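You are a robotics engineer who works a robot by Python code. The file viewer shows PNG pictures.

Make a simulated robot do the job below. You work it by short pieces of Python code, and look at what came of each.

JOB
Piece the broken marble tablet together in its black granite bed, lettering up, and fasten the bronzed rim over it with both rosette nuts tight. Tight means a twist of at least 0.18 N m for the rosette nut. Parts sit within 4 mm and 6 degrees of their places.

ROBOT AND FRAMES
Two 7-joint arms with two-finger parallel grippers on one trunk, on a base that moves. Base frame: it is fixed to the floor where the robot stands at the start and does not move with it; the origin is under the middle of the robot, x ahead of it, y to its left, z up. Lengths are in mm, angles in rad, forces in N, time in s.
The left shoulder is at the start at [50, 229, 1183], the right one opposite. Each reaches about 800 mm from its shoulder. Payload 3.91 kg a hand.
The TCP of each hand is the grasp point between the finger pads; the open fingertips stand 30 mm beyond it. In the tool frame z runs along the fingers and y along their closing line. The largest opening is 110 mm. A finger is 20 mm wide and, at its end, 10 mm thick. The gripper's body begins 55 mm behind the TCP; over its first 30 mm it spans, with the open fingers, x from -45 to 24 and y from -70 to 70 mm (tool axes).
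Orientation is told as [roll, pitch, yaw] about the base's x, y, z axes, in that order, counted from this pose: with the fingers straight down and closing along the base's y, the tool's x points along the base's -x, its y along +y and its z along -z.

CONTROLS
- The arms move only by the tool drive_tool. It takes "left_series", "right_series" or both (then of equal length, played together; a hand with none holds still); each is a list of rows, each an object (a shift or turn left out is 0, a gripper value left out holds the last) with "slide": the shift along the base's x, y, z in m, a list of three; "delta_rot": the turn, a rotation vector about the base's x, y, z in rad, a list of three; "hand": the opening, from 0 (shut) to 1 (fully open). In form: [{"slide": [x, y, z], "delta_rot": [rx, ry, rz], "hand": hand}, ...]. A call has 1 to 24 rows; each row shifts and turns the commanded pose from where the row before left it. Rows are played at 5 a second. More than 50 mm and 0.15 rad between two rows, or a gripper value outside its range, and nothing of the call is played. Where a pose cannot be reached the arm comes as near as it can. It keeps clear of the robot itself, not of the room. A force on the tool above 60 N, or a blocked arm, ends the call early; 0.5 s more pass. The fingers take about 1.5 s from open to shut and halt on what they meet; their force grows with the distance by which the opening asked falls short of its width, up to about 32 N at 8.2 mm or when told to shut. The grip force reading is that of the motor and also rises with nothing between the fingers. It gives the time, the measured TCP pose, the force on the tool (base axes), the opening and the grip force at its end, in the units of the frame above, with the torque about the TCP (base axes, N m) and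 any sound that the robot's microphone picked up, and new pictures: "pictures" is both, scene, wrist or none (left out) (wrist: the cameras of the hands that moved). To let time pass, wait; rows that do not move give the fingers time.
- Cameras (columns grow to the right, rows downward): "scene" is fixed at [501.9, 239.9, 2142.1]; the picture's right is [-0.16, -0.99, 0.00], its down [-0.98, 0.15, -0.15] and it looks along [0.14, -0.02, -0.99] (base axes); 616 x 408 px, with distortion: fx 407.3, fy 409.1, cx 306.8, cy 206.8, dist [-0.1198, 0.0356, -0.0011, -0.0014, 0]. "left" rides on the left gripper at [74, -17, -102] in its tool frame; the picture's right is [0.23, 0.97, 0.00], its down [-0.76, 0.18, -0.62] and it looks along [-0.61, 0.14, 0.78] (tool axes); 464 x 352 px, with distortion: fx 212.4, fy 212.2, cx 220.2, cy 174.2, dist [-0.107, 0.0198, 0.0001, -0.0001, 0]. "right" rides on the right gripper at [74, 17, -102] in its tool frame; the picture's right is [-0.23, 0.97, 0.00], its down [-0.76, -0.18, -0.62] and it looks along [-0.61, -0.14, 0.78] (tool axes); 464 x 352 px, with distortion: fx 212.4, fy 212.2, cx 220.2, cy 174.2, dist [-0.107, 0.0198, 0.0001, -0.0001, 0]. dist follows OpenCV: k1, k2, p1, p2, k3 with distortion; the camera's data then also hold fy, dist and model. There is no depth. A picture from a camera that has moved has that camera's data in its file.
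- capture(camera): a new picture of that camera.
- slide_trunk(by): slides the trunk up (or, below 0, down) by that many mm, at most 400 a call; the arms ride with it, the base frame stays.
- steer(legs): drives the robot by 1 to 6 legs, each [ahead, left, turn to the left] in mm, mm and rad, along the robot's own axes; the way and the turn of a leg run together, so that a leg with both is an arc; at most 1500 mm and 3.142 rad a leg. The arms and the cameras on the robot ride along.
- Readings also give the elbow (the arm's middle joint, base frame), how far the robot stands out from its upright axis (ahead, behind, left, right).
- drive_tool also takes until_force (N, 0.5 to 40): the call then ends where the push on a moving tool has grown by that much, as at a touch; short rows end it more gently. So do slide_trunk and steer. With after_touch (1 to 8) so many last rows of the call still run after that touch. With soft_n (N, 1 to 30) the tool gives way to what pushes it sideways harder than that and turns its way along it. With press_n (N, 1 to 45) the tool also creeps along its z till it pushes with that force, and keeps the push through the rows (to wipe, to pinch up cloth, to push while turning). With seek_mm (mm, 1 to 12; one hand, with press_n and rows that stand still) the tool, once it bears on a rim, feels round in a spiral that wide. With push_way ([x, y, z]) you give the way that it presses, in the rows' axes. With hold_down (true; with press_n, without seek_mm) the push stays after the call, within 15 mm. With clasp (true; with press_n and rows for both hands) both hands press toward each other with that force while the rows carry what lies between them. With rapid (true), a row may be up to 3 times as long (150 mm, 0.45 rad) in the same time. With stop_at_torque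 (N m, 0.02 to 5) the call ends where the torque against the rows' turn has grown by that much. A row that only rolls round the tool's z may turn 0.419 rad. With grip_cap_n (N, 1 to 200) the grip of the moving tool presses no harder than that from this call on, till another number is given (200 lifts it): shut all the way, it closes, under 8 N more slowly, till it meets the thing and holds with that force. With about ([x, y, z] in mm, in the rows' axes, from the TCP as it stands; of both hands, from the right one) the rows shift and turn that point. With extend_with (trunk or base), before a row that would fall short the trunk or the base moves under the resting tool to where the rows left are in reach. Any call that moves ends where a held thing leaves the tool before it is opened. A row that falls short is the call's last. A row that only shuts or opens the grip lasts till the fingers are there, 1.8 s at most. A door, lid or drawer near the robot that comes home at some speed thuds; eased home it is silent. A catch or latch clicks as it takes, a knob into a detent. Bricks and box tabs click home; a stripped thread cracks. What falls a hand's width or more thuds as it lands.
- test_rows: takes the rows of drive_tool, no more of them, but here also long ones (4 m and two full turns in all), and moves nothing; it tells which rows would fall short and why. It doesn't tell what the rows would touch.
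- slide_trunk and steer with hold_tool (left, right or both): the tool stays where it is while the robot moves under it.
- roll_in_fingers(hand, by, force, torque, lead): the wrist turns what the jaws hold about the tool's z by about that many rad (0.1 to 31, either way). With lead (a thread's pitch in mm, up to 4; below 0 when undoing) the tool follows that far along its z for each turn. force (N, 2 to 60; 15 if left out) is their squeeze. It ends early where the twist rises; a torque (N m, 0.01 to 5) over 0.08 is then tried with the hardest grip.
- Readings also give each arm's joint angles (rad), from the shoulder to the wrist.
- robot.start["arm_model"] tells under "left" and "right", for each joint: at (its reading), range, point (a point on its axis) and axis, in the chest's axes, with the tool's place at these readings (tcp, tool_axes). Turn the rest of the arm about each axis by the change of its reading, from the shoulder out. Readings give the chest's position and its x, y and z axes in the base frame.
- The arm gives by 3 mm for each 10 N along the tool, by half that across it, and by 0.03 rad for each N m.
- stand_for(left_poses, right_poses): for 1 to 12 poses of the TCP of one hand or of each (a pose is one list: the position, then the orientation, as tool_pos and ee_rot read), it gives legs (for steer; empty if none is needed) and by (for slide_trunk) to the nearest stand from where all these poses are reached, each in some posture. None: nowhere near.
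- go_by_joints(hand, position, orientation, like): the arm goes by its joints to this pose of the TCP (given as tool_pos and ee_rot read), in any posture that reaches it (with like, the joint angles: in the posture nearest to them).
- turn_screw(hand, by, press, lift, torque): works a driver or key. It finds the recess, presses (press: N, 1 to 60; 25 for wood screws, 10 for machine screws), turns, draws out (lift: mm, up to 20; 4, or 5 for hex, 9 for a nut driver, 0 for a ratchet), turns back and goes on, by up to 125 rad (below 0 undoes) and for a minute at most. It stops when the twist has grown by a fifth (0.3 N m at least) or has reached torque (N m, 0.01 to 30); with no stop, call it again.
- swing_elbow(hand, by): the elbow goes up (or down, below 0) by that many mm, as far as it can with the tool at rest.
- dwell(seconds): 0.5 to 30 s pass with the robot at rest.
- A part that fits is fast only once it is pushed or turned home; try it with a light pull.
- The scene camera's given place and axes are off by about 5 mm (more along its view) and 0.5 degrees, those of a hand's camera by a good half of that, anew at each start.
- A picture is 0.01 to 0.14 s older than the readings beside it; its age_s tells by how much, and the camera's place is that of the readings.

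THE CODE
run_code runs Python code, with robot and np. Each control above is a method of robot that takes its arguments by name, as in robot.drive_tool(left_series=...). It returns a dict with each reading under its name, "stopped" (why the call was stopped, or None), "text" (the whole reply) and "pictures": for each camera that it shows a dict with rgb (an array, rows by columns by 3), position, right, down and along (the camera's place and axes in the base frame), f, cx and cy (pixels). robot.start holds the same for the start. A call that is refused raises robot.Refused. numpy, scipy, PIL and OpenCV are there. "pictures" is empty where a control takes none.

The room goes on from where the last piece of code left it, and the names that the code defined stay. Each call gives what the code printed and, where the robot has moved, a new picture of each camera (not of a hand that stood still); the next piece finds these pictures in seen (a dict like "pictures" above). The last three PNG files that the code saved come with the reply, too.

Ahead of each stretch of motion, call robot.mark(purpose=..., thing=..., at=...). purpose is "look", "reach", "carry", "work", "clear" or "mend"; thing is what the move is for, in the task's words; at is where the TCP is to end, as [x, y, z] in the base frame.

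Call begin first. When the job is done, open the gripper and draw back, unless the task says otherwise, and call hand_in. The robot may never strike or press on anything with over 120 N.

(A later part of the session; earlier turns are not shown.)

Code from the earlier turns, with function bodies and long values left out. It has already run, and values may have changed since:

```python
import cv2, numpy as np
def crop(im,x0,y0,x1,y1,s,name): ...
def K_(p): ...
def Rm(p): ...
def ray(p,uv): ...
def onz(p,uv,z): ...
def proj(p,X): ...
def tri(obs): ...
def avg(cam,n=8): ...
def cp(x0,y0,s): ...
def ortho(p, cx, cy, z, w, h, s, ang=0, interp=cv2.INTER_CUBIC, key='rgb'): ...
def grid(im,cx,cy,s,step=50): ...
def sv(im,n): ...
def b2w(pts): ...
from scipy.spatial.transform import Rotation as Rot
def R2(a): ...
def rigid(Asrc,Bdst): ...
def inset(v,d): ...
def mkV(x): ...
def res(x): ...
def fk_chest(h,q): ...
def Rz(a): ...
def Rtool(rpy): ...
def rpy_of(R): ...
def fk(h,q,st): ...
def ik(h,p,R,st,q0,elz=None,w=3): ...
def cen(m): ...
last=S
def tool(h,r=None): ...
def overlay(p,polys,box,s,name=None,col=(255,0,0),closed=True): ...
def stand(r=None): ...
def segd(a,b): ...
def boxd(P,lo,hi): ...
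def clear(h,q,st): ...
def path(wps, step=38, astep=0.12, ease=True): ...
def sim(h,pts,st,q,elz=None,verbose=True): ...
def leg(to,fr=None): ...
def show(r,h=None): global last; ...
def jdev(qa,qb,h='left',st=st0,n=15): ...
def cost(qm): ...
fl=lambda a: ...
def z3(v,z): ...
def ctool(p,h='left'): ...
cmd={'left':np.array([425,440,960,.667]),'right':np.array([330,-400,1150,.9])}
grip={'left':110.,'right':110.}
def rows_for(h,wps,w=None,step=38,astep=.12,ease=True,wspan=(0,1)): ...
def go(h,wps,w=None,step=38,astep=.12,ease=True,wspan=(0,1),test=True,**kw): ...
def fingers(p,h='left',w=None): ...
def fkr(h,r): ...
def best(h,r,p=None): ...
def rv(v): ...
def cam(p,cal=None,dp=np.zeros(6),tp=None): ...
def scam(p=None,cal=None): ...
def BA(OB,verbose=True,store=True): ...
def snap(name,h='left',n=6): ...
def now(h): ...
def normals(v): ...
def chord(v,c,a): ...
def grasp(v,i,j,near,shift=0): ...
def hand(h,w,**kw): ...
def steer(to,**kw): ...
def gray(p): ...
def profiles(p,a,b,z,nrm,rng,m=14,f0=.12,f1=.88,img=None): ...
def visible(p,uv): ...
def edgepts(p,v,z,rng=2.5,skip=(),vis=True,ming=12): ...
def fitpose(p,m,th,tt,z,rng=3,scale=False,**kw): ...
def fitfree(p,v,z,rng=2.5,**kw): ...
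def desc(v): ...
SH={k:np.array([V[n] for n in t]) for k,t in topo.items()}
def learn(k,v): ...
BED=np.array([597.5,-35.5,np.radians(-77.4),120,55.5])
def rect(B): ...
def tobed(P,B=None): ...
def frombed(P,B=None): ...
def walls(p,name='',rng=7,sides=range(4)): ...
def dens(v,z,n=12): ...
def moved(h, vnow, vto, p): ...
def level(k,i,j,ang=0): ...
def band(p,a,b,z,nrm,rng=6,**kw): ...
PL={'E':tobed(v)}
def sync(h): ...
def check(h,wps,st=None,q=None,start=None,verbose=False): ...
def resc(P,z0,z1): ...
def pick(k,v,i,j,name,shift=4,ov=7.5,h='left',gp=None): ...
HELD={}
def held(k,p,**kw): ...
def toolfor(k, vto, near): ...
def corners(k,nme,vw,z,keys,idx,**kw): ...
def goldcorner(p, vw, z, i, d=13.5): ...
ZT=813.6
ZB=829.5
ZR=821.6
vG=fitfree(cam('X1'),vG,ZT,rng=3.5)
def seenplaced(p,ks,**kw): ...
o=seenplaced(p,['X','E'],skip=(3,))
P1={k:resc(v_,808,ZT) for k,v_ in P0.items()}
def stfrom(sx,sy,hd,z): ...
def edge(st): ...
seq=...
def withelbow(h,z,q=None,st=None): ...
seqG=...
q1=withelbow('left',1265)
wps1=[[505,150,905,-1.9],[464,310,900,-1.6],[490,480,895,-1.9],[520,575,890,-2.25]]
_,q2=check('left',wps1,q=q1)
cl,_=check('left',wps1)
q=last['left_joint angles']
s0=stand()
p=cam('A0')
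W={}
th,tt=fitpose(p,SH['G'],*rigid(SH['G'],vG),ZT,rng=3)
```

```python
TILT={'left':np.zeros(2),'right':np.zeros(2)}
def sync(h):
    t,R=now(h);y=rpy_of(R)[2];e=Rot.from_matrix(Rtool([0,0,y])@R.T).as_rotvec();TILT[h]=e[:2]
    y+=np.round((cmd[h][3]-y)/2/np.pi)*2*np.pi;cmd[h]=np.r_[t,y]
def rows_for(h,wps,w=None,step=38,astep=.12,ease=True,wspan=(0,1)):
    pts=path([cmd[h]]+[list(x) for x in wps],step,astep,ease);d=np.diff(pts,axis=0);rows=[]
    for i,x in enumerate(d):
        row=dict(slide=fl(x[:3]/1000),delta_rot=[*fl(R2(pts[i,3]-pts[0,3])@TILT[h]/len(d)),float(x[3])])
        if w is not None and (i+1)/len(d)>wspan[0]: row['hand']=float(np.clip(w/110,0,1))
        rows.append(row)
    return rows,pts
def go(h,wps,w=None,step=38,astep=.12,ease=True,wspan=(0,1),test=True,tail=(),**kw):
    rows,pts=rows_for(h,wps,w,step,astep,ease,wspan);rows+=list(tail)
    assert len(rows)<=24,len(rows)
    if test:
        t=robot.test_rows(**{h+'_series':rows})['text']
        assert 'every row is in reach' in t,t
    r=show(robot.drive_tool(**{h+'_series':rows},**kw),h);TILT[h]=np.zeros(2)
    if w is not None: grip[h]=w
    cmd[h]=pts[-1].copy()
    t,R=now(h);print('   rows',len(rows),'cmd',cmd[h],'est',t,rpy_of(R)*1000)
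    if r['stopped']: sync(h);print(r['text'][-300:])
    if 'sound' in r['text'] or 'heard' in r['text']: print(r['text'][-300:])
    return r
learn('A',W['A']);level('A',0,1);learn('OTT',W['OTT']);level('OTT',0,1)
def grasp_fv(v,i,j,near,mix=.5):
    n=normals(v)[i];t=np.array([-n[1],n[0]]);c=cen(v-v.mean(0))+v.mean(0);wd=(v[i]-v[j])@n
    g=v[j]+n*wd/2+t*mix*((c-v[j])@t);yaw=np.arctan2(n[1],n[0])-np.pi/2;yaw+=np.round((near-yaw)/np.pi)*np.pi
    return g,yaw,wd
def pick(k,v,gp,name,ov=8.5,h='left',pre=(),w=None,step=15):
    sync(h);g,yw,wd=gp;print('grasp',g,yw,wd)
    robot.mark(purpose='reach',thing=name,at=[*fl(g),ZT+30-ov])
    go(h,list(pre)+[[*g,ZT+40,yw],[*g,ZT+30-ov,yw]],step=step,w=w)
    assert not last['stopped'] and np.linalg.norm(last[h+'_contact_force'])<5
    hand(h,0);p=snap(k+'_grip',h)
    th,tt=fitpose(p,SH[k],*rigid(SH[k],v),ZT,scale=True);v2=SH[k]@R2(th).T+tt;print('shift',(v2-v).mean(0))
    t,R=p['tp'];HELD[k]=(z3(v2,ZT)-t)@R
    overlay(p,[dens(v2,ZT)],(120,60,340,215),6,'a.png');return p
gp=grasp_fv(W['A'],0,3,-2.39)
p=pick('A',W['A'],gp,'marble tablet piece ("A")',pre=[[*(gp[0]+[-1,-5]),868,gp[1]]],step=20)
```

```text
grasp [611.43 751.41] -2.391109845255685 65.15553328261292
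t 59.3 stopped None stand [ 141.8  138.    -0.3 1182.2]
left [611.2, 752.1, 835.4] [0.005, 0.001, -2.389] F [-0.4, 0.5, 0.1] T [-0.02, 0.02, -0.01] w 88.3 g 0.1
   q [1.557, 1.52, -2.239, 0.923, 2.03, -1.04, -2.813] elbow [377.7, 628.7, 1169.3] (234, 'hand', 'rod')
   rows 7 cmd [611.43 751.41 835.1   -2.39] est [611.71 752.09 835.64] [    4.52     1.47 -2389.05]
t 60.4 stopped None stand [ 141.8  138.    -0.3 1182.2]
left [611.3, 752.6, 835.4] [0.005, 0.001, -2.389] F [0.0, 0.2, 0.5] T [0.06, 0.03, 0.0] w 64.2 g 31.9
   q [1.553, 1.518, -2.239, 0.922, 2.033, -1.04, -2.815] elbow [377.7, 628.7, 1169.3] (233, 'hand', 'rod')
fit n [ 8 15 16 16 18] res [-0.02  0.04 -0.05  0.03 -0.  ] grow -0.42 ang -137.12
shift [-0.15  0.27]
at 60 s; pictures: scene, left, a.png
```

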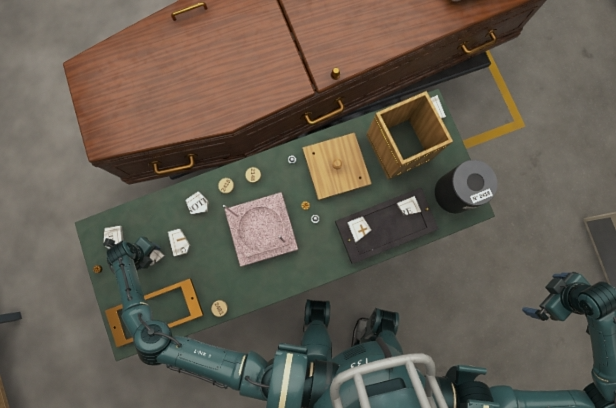

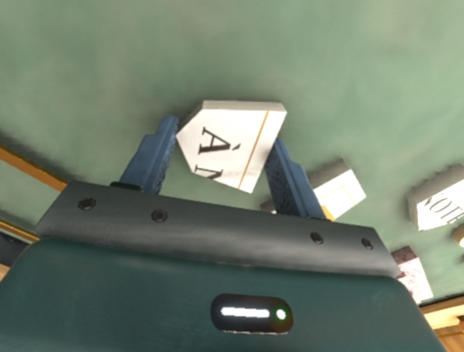

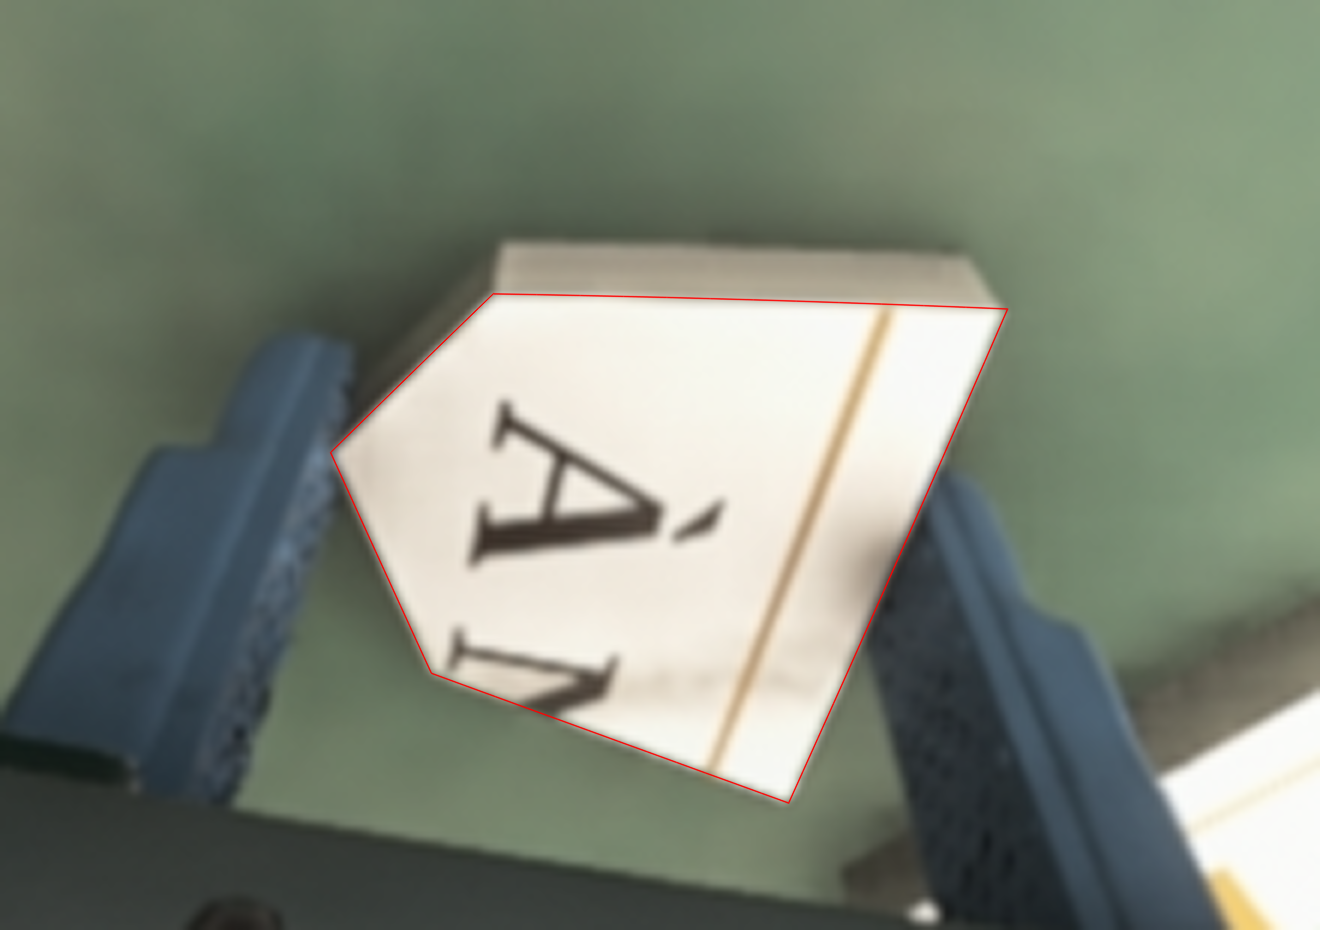

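```python
v=fitfree(p,W['A'],ZT);desc(v);learn('A',v);level('A',0,1);t,R=p['tp'];HELD['A']=(z3(v,ZT)-t)@R
PL['X']=o['X']+[-.2,.2]
sync('left');tx,ty=toolfor('A',frombed(SH['A']-SH['A'][0]+[-62.5,51.5]),-1.35);print(tx,ty)
wps=[cmd['left']+[-3,-6,32,0],[505,510,880,-1.7],[472,310,886,ty],[520,140,898,ty],[*(tx+[-9,9]),893,ty],[*tx,872,ty]]
cl,_=check('left',wps);print(len(rows_for('left',wps,step=42)[0]));assert cl>25
robot.mark(purpose='carry',thing='marble tablet piece ("A")',at=[*fl(tx),852])
go('left',wps,step=42);p=snap('A2');v,z=held('A',p);print(tobed(v));walls(p,rng=7,sides=(0,2));o=seenplaced(p,['X'])
overlay(p,[dens(v,z),dens(rect(BED),ZR)]+[dens(frombed(a),ZB) for a in o.values()],(60,0,400,225),4.6,'a.png');
```

```text
len [71.04 50.88 31.73 25.54 51.92] ang [ 78.28  77.19 131.47 118.13 134.94]
[609.52  -4.42] -1.3501483859513643
worst (37, 'hand', 'rod', array([472.2, 321.4, 885.5,  -1.4])) ikerr 0.3 margin 0.05 end q [ 1.45  0.17 -1.8   1.31  1.52 -1.31  0.12] elbow [ 559.84  281.31 1141.56]
23
t 65.4 stopped None stand [ 141.4  138.2   -0.3 1180.8]
left [609.6, -5.5, 872.1] [-0.003, 0.003, -1.355] F [-0.3, 0.1, -1.5] T [0.01, 0.01, -0.03] w 64.2 g 32.1
   q [1.433, 0.164, -1.761, 1.304, 1.497, -1.333, 0.106] elbow [557.3, 282.1, 1135.7] (33, 'up', 'rod')
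   rows 23 cmd [609.52  -4.42 872.    -1.35] est [609.19  -5.16 871.93] [   -3.31     2.26 -1354.36]
fit n [ 8 16 16 16 18] res [-0.02 -0.01  0.03 -0.06  0.03] grow -0.17 ang -77.57
slip [-0.04 -0.08] top z 850.22
[[-61.73  50.98]
 [  9.31  50.77]
 [ -2.13   1.19]
 [-30.01 -13.94]
 [-51.33   0.11]]
 top 4 at 17: 54.04 slope -0.46% rms 0.01
 bottom 21 at -47: -55.19 slope -0.11% rms 0.07
fit n [18 13  0 18] res [-0.01  0.    0.   -0.  ] grow -0.0 ang -77.72
X [ -66.76   54.79  -56.67    4.06 -119.06  -14.38 -118.6    55.08] d [0.57 0.21]
at 65 s; pictures: scene, left, a.png
```

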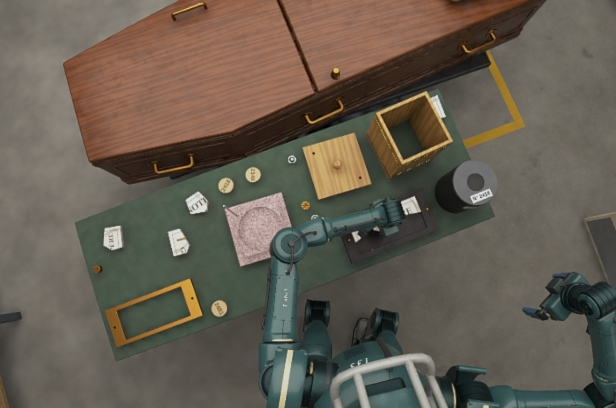

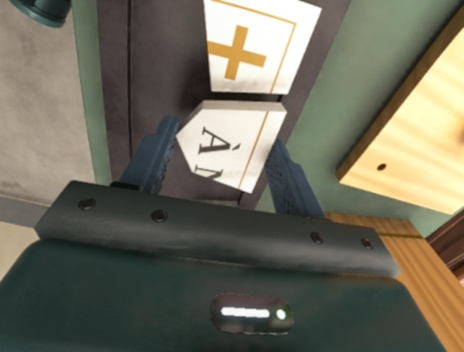

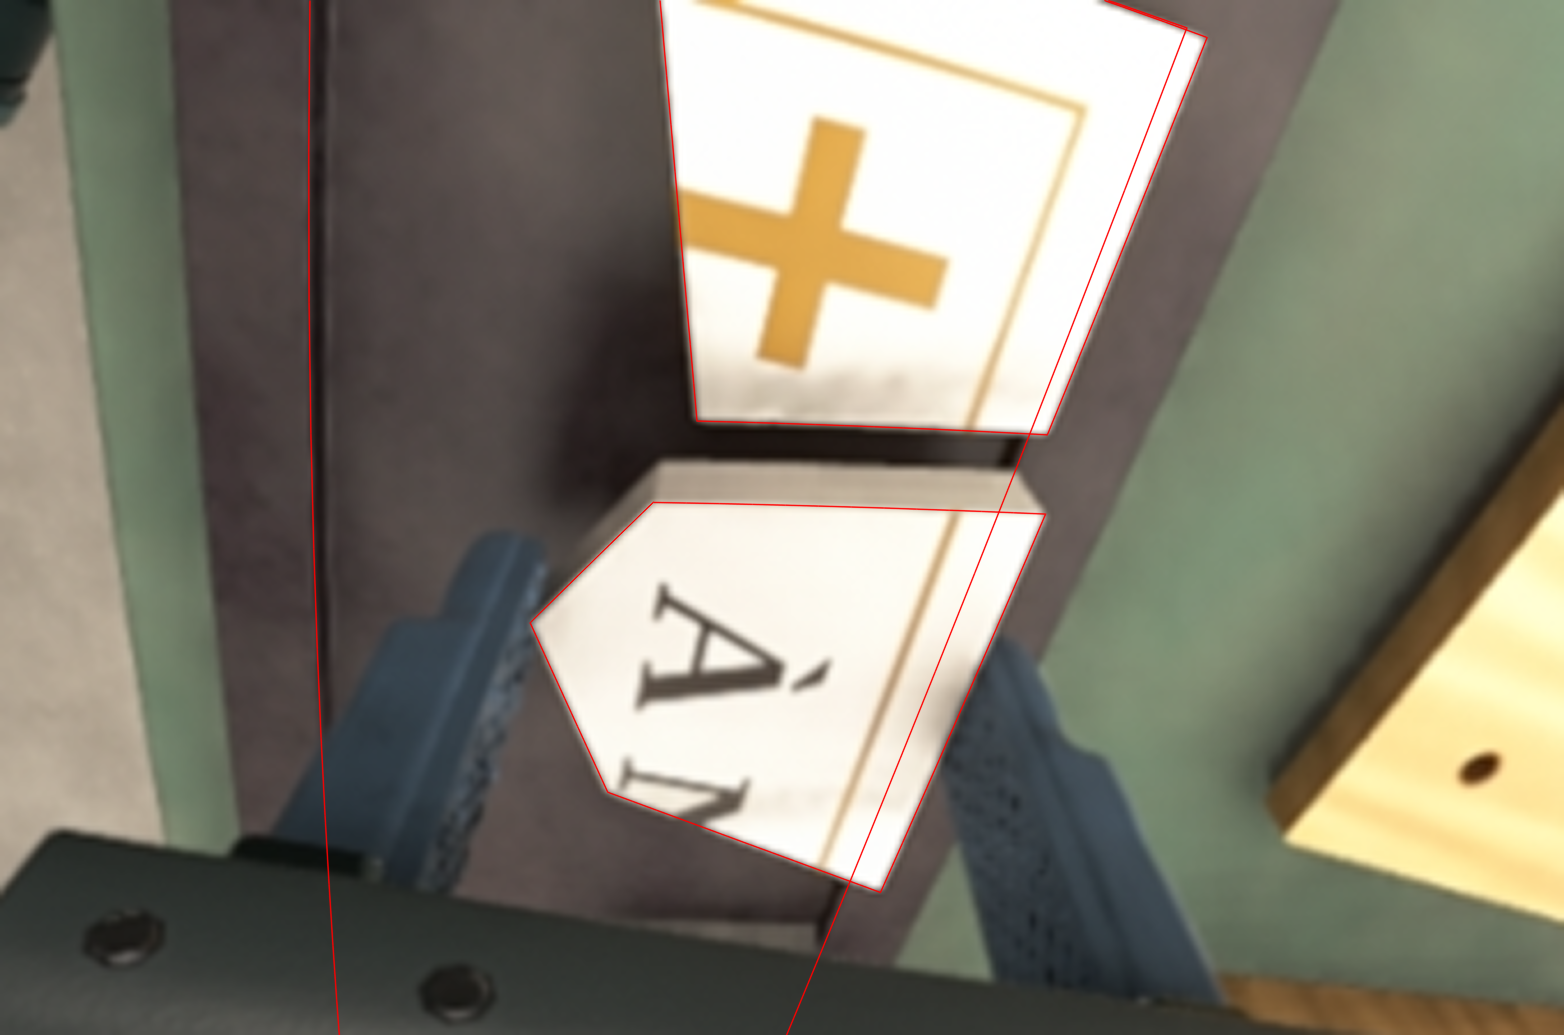

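```python
def seat(k,vto,z=852.7,h='left',step=5):
    sync(h);tx,ty=toolfor(k,frombed(vto),cmd[h][3]);c0=cmd[h].copy()
    go(h,[[*c0[:2],z+4,ty],[*(c0[:2]*.75+tx*.25),z+.6,ty],[*tx,z,ty]],step=step)
seat('A',SH['A']-SH['A'][0]+[-67.7,55.0])
p=snap('A3');v,z=held('A',p,skip=(4,));print(tobed(v));walls(p,rng=7,sides=(0,2));o=seenplaced(p,['X'],skip=(0,))
overlay(p,[],(60,0,400,225),4.6,'a.png');
```

```text
t 67.1 stopped None stand [ 141.6  139.2   -0.3 1182.4]
left [612.7, 0.6, 851.1] [-0.002, 0.001, -1.349] F [1.3, -1.0, 0.4] T [-0.06, -0.06, -0.06] w 64.2 g 32.0
   q [1.408, 0.168, -1.794, 1.283, 1.485, -1.288, 0.099] elbow [555.6, 285.1, 1126.1] (27, 'up', 'rod')
   rows 7 cmd [611.8    1.42 852.7   -1.35] est [612.62   1.22 851.76] [   -0.81     0.68 -1346.77]
fit n [ 8 16 16 16  0] res [ 0.01 -0.    0.03 -0.01  0.  ] grow -0.18 ang -77.15
slip [-0.03 -0.08] top z 830.05
[[-67.41  55.55]
 [  3.63  55.85]
 [ -7.45   6.19]
 [-35.22  -9.15]
 [-56.65   4.75]]
 bottom 22 at -49: -54.50 slope -0.14% rms 0.03
fit n [ 0 14  3 18] res [ 0.   -0.01 -0.01 -0.  ] grow -0.06 ang -77.81
X [ -67.29   55.31  -57.28    4.57 -119.7   -13.77 -119.13   55.68] d [-0.01  0.77]
at 67 s; pictures: scene, left, a.png
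```

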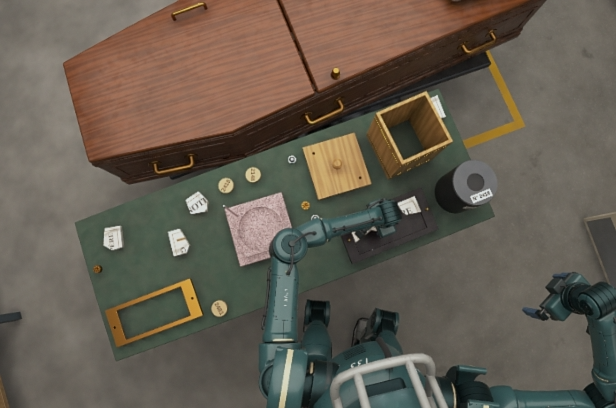

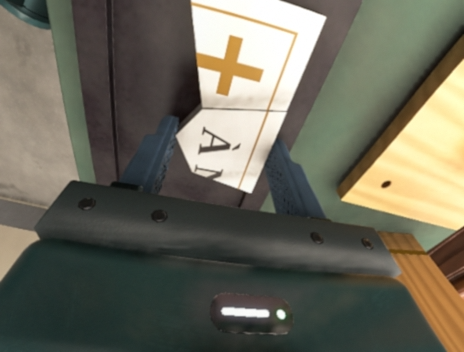

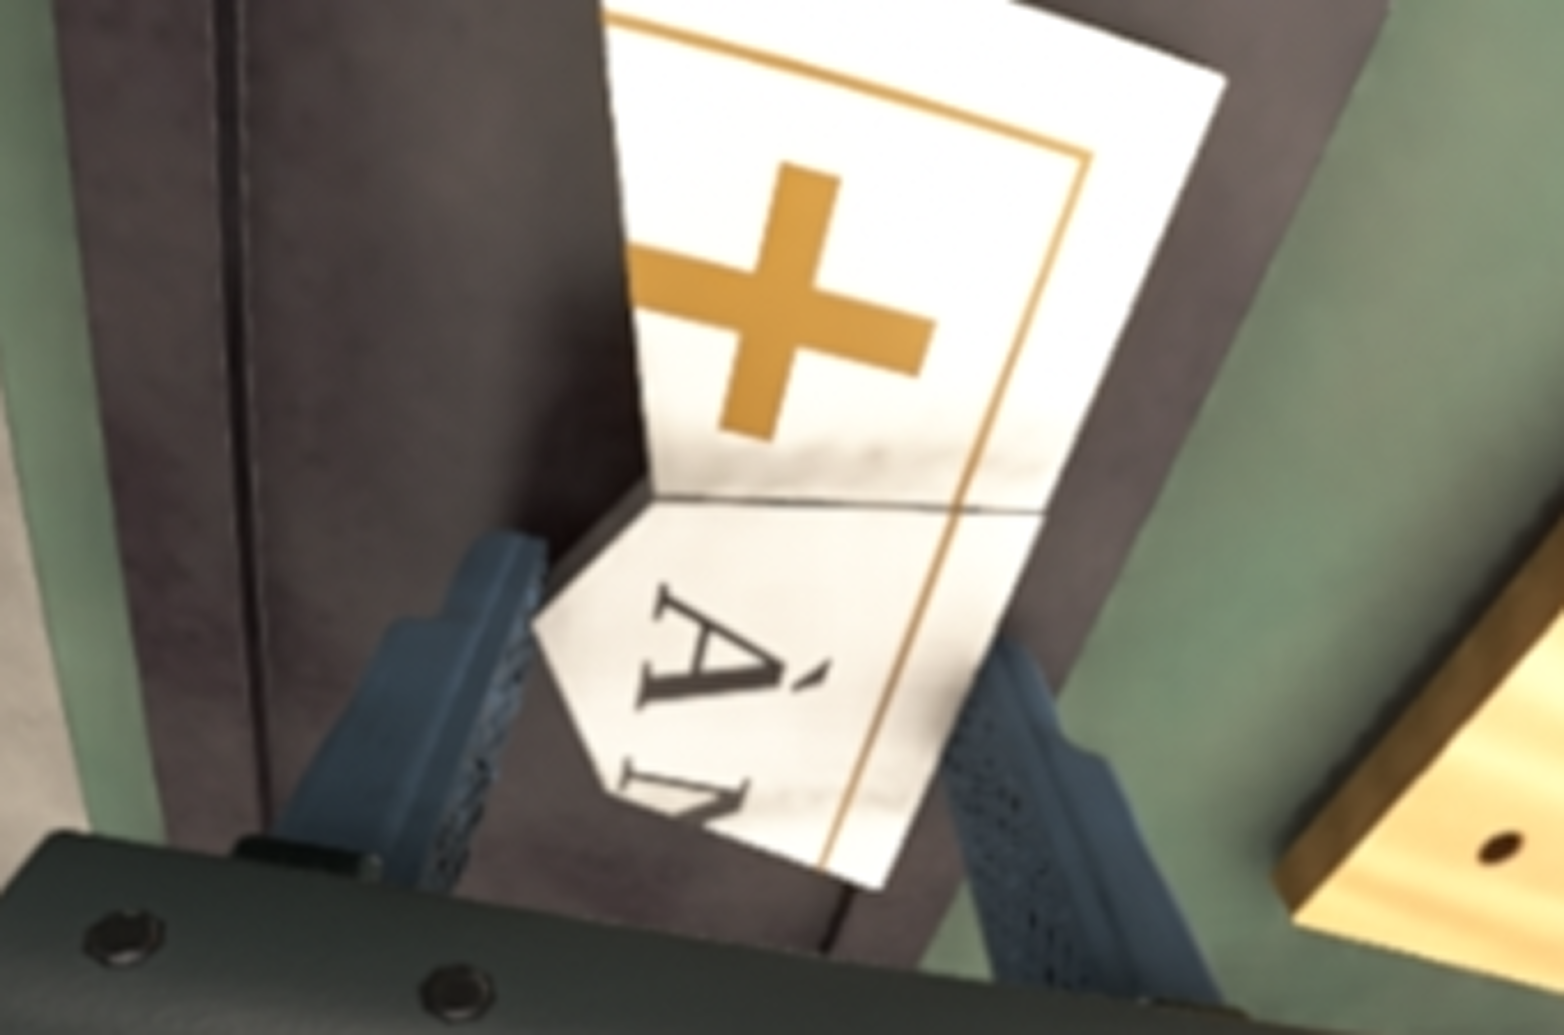

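```python
PL['A']=tobed(v)-[0,.5];PL['X']=o['X']-[0,.5]
sync('left')
robot.mark(purpose='clear',thing='marble tablet piece ("A")',at=[605,10,890])
hand('left',76);sync('left')
gp=grasp_fv(W['OTT'],0,3,-1.13,.25);print(gp)
g,yw,_=gp
wps=[cmd['left']+[-1,2,32,0],[520,140,905,-1.35],[470,310,895,-1.35],[540,500,885,-1.3],[690,590,878,yw],[*g,862,yw]]
cl,q=check('left',wps);print(len(rows_for('left',wps,step=44)[0]))
check('left',[[*g,836,yw],[*g,875,yw],[690,590,880,yw],[540,500,885,-1.35],[472,310,890,-1.35],[520,140,905,-1.35],[612,-70,890,-1.35],[612,-72,852,-1.35]],q=q,start=np.r_[g,862,yw])
assert cl>22
robot.mark(purpose='reach',thing='marble tablet piece ("NOTR")',at=[*fl(g),835])
go('left',wps,step=44,w=92,wspan=(.2,1));p=snap('O1')
th,tt=fitpose(p,SH['OTT'],*rigid(SH['OTT'],W['OTT']),ZT,rng=4);W['OTT']=fitfree(p,SH['OTT']@R2(th).T+tt,ZT);desc(W['OTT'])
overlay(p,[dens(W['OTT'],ZT)],(120,50,320,200),7,'a.png');
```

```text
t 67.7 stopped None stand [ 141.6  139.3   -0.3 1182.4]
left [612.0, 1.8, 852.4] [0.0, -0.001, -1.349] F [0.4, 0.8, 0.5] T [-0.01, 0.01, -0.03] w 75.7 g 0.1
   q [1.41, 0.171, -1.796, 1.288, 1.484, -1.286, 0.099] elbow [557.5, 285.2, 1129.4] (27, 'up', 'rod')
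(array([761.74, 564.29]), np.float64(-1.1048012788616481), np.float64(72.7459338287984))
worst (27, 'up', 'rod', array([612.4,   2.4, 852.3,  -1.3])) ikerr 0.2 margin 0.03 end q [ 1.46  1.13 -1.91  0.91  1.82 -1.19 -1.06] elbow [ 480.53  557.98 1158.4 ]
21
worst (37, 'hand', 'rod', array([475.8, 349.4, 888.7,  -1.4])) ikerr 0.2 margin 0.05 end q [ 1.36 -0.09 -1.73  0.93  1.48 -1.33  0.  ] elbow [ 528.92  207.87 1114.16]
t 72.5 stopped None stand [ 141.4  138.4   -0.3 1183.2]
left [762.5, 563.6, 861.0] [-0.001, -0.004, -1.102] F [-0.2, 0.1, -1.3] T [0.01, -0.02, 0.04] w 92.2 g 0.0
   q [1.461, 1.117, -1.929, 0.901, 1.833, -1.185, -1.063] elbow [478.0, 555.2, 1158.1] (47, 'hand', 'rod')
   rows 21 cmd [761.74 564.29 862.    -1.1 ] est [762.05 563.15 861.29] [   -0.68    -4.27 -1101.55]
fit n [18 18 18 18 16] res [ 0.15 -0.16  0.03  0.07 -0.22] grow -0.38 ang -63.28
len [50.64 45.38 35.14 53.71 50.88] ang [102.65 100.92 131.05 103.17 102.21]
at 72 s; pictures: scene, left, a.png
```

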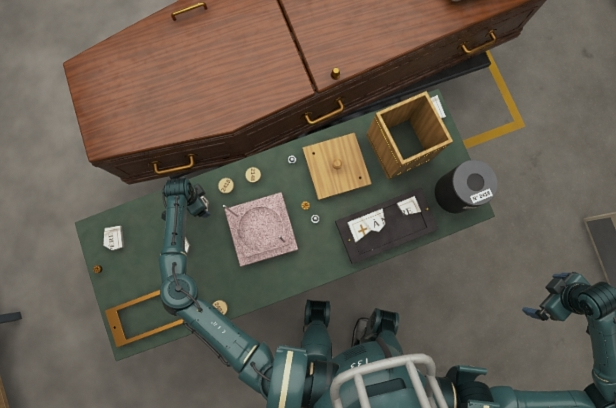

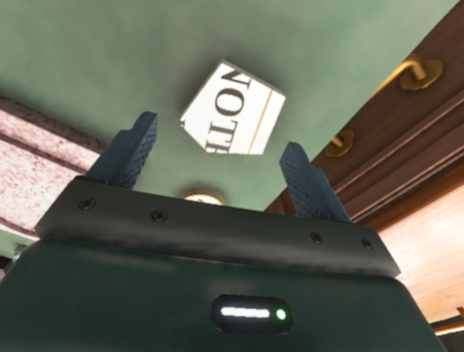

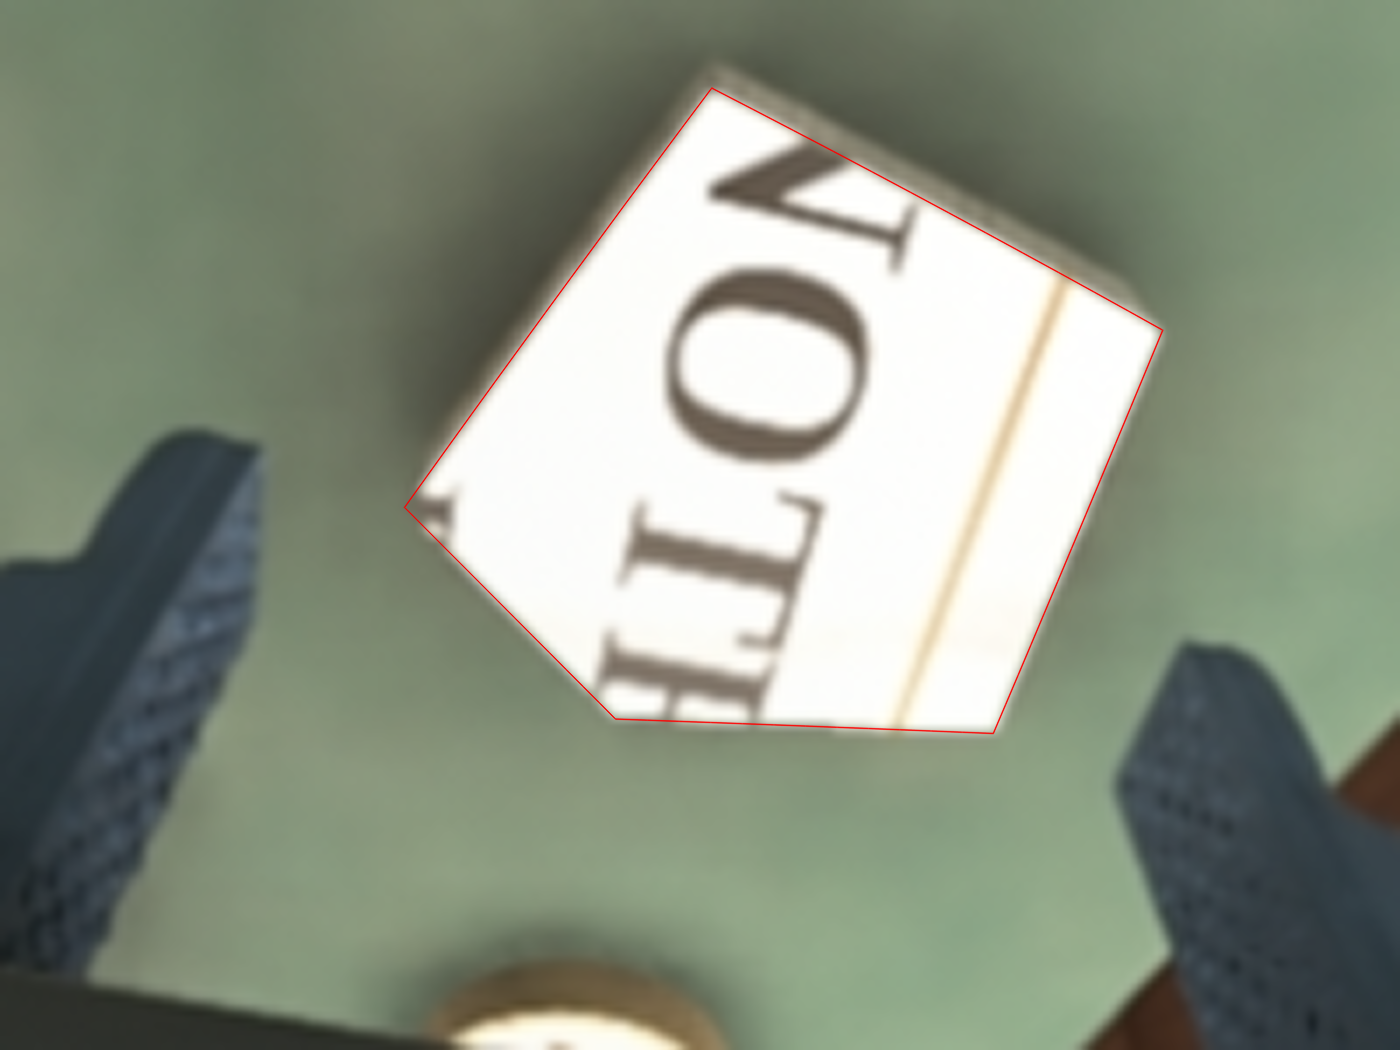

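```python
learn('OTT',W['OTT']);level('OTT',0,1)
gp=grasp_fv(W['OTT'],0,3,-1.13,.25)
p=pick('OTT',W['OTT'],gp,'marble tablet piece ("NOTR")')
sync('left');tx,ty=toolfor('OTT',frombed(SH['OTT']-SH['OTT'][:2].mean(0)+[29.5,44]),-1.35);print(tx,ty)
robot.mark(purpose='carry',thing='marble tablet piece ("NOTR")',at=[*fl(tx+[10,2]),852])
go('left',[cmd['left']+[-6,3,26,0]],step=20);p=snap('O2');held('OTT',p);
```

```text
grasp [763.31 563.89] -1.107321556152228 72.23282739469522
t 73.7 stopped None stand [ 141.5  138.4   -0.3 1183.2]
left [761.7, 564.0, 836.5] [0.004, 0.003, -1.11] F [0.6, 0.3, -1.1] T [-0.01, -0.01, 0.0] w 92.2 g 0.1
   q [1.381, 1.075, -1.913, 0.836, 1.855, -1.134, -1.096] elbow [487.6, 548.2, 1143.2] (48, 'hand', 'rod')
   rows 4 cmd [763.31 563.89 835.1   -1.11] est [762.3  564.12 835.46] [    4.49     2.97 -1109.35]
t 74.8 stopped None stand [ 141.5  138.4   -0.3 1183.2]
left [761.9, 564.0, 836.5] [0.004, 0.003, -1.11] F [-0.3, 0.1, -0.5] T [0.02, 0.02, 0.01] w 71.7 g 31.8
   q [1.381, 1.075, -1.913, 0.834, 1.857, -1.134, -1.096] elbow [487.6, 548.2, 1143.2] (48, 'hand', 'rod')
fit n [ 6 18 17 17 16] res [-0.01 -0.06  0.03 -0.02  0.01] grow 0.57 ang -63.57
shift [-0.25 -0.32]
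[613.22 -72.59] -1.3498952268728497
t 75.8 stopped None stand [ 141.6  138.5   -0.3 1183.2]
left [754.3, 568.9, 861.9] [-0.002, -0.006, -1.11] F [0.4, -1.3, -0.9] T [-0.07, -0.02, 0.0] w 71.7 g 32.0
   q [1.452, 1.148, -1.901, 0.934, 1.808, -1.192, -1.065] elbow [474.5, 561.1, 1160.7] (50, 'hand', 'rod')
   rows 3 cmd [756.48 567.28 861.53  -1.11] est [754.88 568.28 862.31] [   -2.31    -4.48 -1110.04]
fit n [ 6 18 17 17 16] res [-0.11 -0.03  0.06 -0.07  0.07] grow 0.64 ang -63.33
slip [ 0.04 -0.07] top z 840.32
at 76 s; pictures: scene, left, a.png
```

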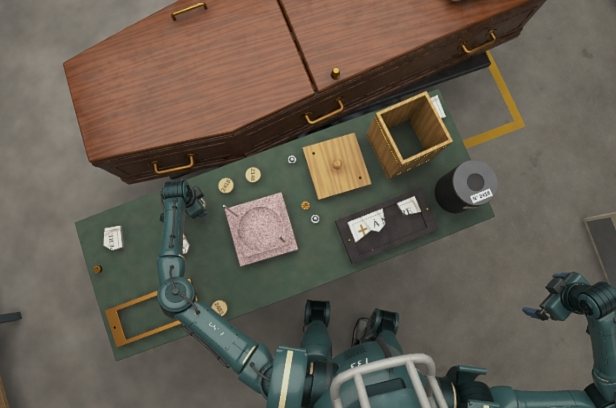

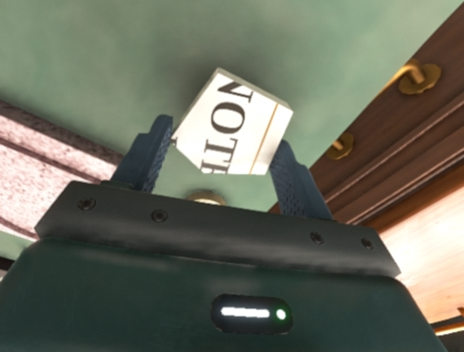

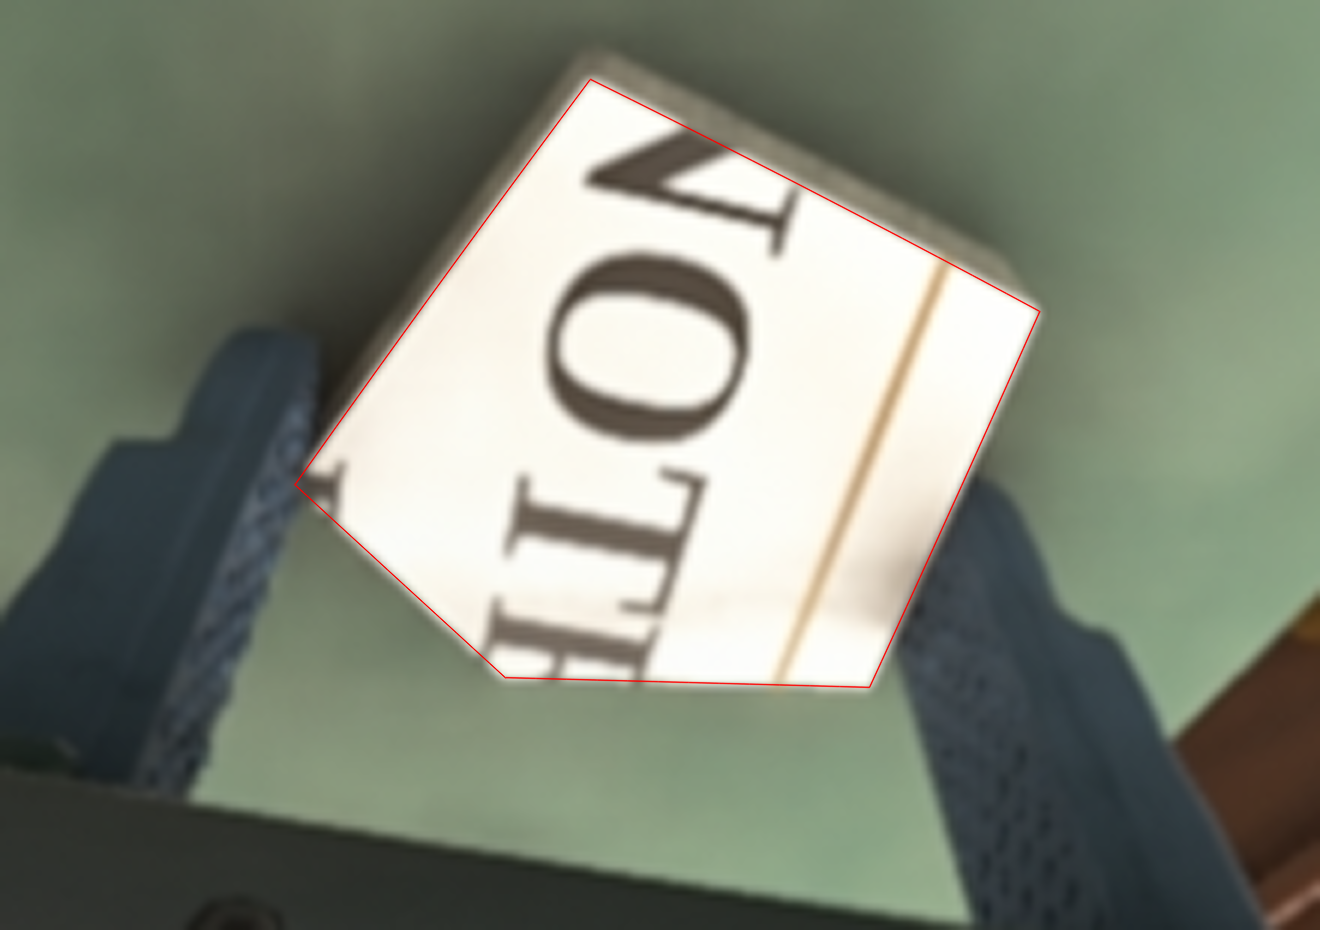

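```python
sync('left');y0=cmd['left'][3]
wps=[[690,588,880,y0],[540,500,885,-1.3],[472,310,890,ty],[520,140,905,ty],[*(tx+[-9,14]),893,ty],[*tx,873,ty]]
cl,_=check('left',wps);print(len(rows_for('left',wps,step=41)[0]));assert cl>25
go('left',wps,step=41);p=snap('O3');v,z=held('OTT',p);print(tobed(v));walls(p,rng=7,sides=(0,2));o=seenplaced(p,['A'],skip=(4,))
overlay(p,[dens(v,z),dens(rect(BED),ZR),dens(frombed(PL['E']),ZB)]+[dens(frombed(a),ZB) for a in o.values()],(60,0,400,225),4.6,'a.png');
```

```text
worst (36, 'hand', 'rod', array([475.1, 345.2, 888.8,  -1.3])) ikerr 0.2 margin 0.05 end q [ 1.39 -0.08 -1.7   0.96  1.49 -1.37  0.01] elbow [ 532.91  210.62 1124.66]
24
t 80.9 stopped None stand [ 141.5  138.6   -0.3 1180.3]
left [614.1, -74.6, 873.1] [-0.003, 0.003, -1.348] F [-0.2, -0.2, -1.5] T [-0.03, -0.02, -0.03] w 71.7 g 31.4
   q [1.424, -0.098, -1.768, 0.937, 1.564, -1.339, 0.0] elbow [529.6, 205.1, 1132.8] (55, 'hand', 'box')
   rows 24 cmd [613.22 -72.59 873.    -1.35] est [614.14 -74.57 872.38] [   -3.19     1.83 -1348.17]
fit n [ 6  7 16 17 16] res [-0.03 -0.56  0.03 -0.04  0.03] grow 0.54 ang -77.15
slip [-0.02 -0.03] top z 850.43
[[  6.14  44.24]
 [ 56.77  44.46]
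 [ 65.56  -0.05]
 [ 44.03 -27.82]
 [ -4.79  -5.45]]
 bottom 17 at 11: -55.06 slope 0.07% rms 0.04
fit n [17 15 18  0  0] res [ 0.01 -0.02  0.    0.    0.  ] grow 0.12 ang -77.39
A [-67.6   55.07   3.44  55.09  -7.84   5.47 -35.68  -9.75 -57.04   4.23] d [-0.33 -0.12]
at 81 s; pictures: scene, left, a.png
```

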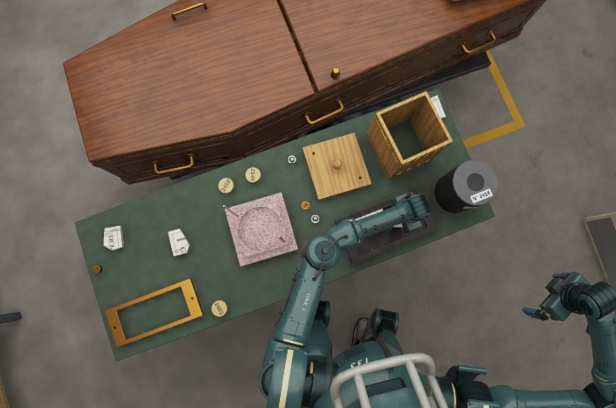

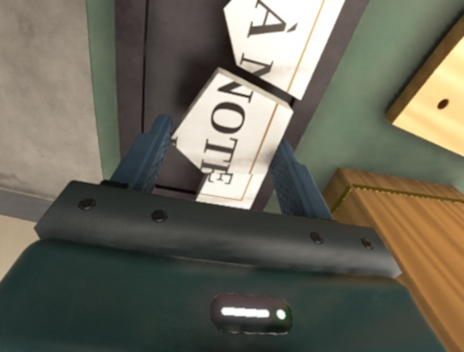

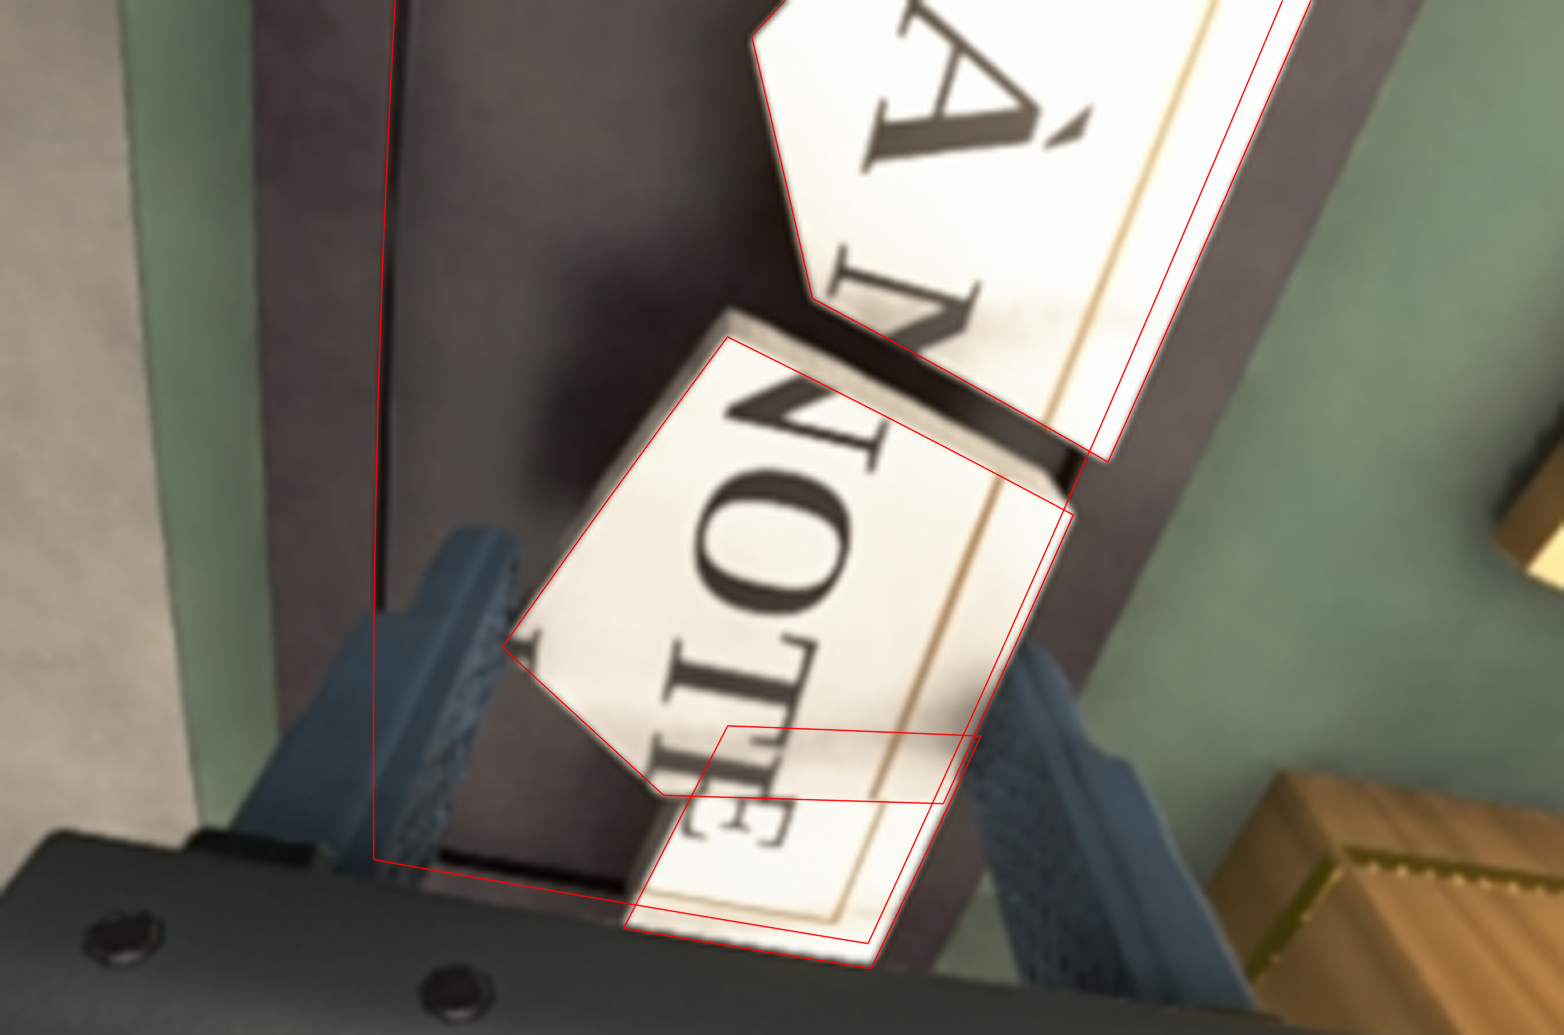

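```python
PL['A']=o['A']
def hsync(h,f=.5):
    c=cmd[h].copy();sync(h);cmd[h]=cmd[h]*f+c*(1-f);TILT[h]*=f
hsync('left');tx,ty=toolfor('OTT',frombed(SH['OTT']-SH['OTT'][:2].mean(0)+[29.4,43.5]),-1.35)
go('left',[[*tx,868.5,ty],[*tx,853.5,ty]],step=6)
p=snap('O4');v,z=held('OTT',p,skip=(1,));print(tobed(v));o=seenplaced(p,['A'],skip=(4,))
assert abs(last['left_contact_force'][2])<3.5
hsync('left',.7);tx,ty=toolfor('OTT',frombed(SH['OTT']-SH['OTT'][:2].mean(0)+[29.4,55.3]),-1.35)
go('left',[[*tx,852.6,ty]],step=4)
p=snap('O5');v,z=held('OTT',p,skip=(1,4));print(tobed(v));o=seenplaced(p,['A'],skip=(1,4));walls(p,sides=(2,))
overlay(p,[],(60,0,400,225),4.6,'a.png');
```

```text
t 82.3 stopped None stand [ 141.5  138.7   -0.3 1180.4]
left [615.6, -72.5, 854.4] [-0.001, 0.001, -1.346] F [0.2, 1.1, -1.4] T [-0.01, 0.02, 0.03] w 71.7 g 31.7
   q [1.388, -0.099, -1.78, 0.918, 1.541, -1.311, -0.009] elbow [529.4, 204.6, 1125.7] (54, 'hand', 'box')
   rows 6 cmd [612.71 -72.61 853.5   -1.35] est [615.25 -71.8  853.41] [   -2.13     0.23 -1347.12]
fit n [ 6  0 15 17 15] res [-0.06  0.    0.   -0.01  0.04] grow 0.74 ang -77.14
slip [ 0.06 -0.02] top z 831.45
[[  3.72  46.03]
 [ 54.35  46.25]
 [ 63.14   1.74]
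 [ 41.62 -26.04]
 [ -7.21  -3.67]]
fit n [17 15 18  2  0] res [-0.   -0.02  0.03 -0.39  0.  ] grow 0.1 ang -77.34
A [-67.14  55.5    3.89  55.57  -7.34   5.94 -35.17  -9.3  -56.55   4.67] d [0.48 0.45]
t 83.6 stopped None stand [ 141.4  138.7   -0.3 1180.4]
left [623.8, -70.7, 852.4] [-0.001, 0.001, -1.346] F [-0.2, 0.2, -1.3] T [0.04, -0.07, 0.03] w 71.7 g 32.2
   q [1.381, -0.108, -1.773, 0.867, 1.543, -1.312, -0.049] elbow [524.3, 202.1, 1123.1] (43, 'hand', 'box')
   rows 5 cmd [624.22 -70.03 852.6   -1.35] est [624.42 -70.57 851.74] [   -1.5      0.93 -1346.19]
fit n [ 5  0 15 17  0] res [-0.02  0.   -0.01  0.01  0.  ] grow 0.47 ang -77.26
slip [-0.05 -0.09] top z 829.78
[[  4.61  55.18]
 [ 55.25  55.3 ]
 [ 63.95  10.77]
 [ 42.37 -16.96]
 [ -6.41   5.5 ]]
fit n [16  0 18  0  0] res [-0.01  0.   -0.    0.    0.  ] grow -0.0 ang -77.39
A [-67.18  55.34   3.86  55.36  -7.42   5.74 -35.25  -9.48 -56.62   4.5 ] d [0.42 0.27]
 bottom 19 at 16: -54.79 slope -0.05% rms 0.04
at 84 s; pictures: scene, left, a.png
```

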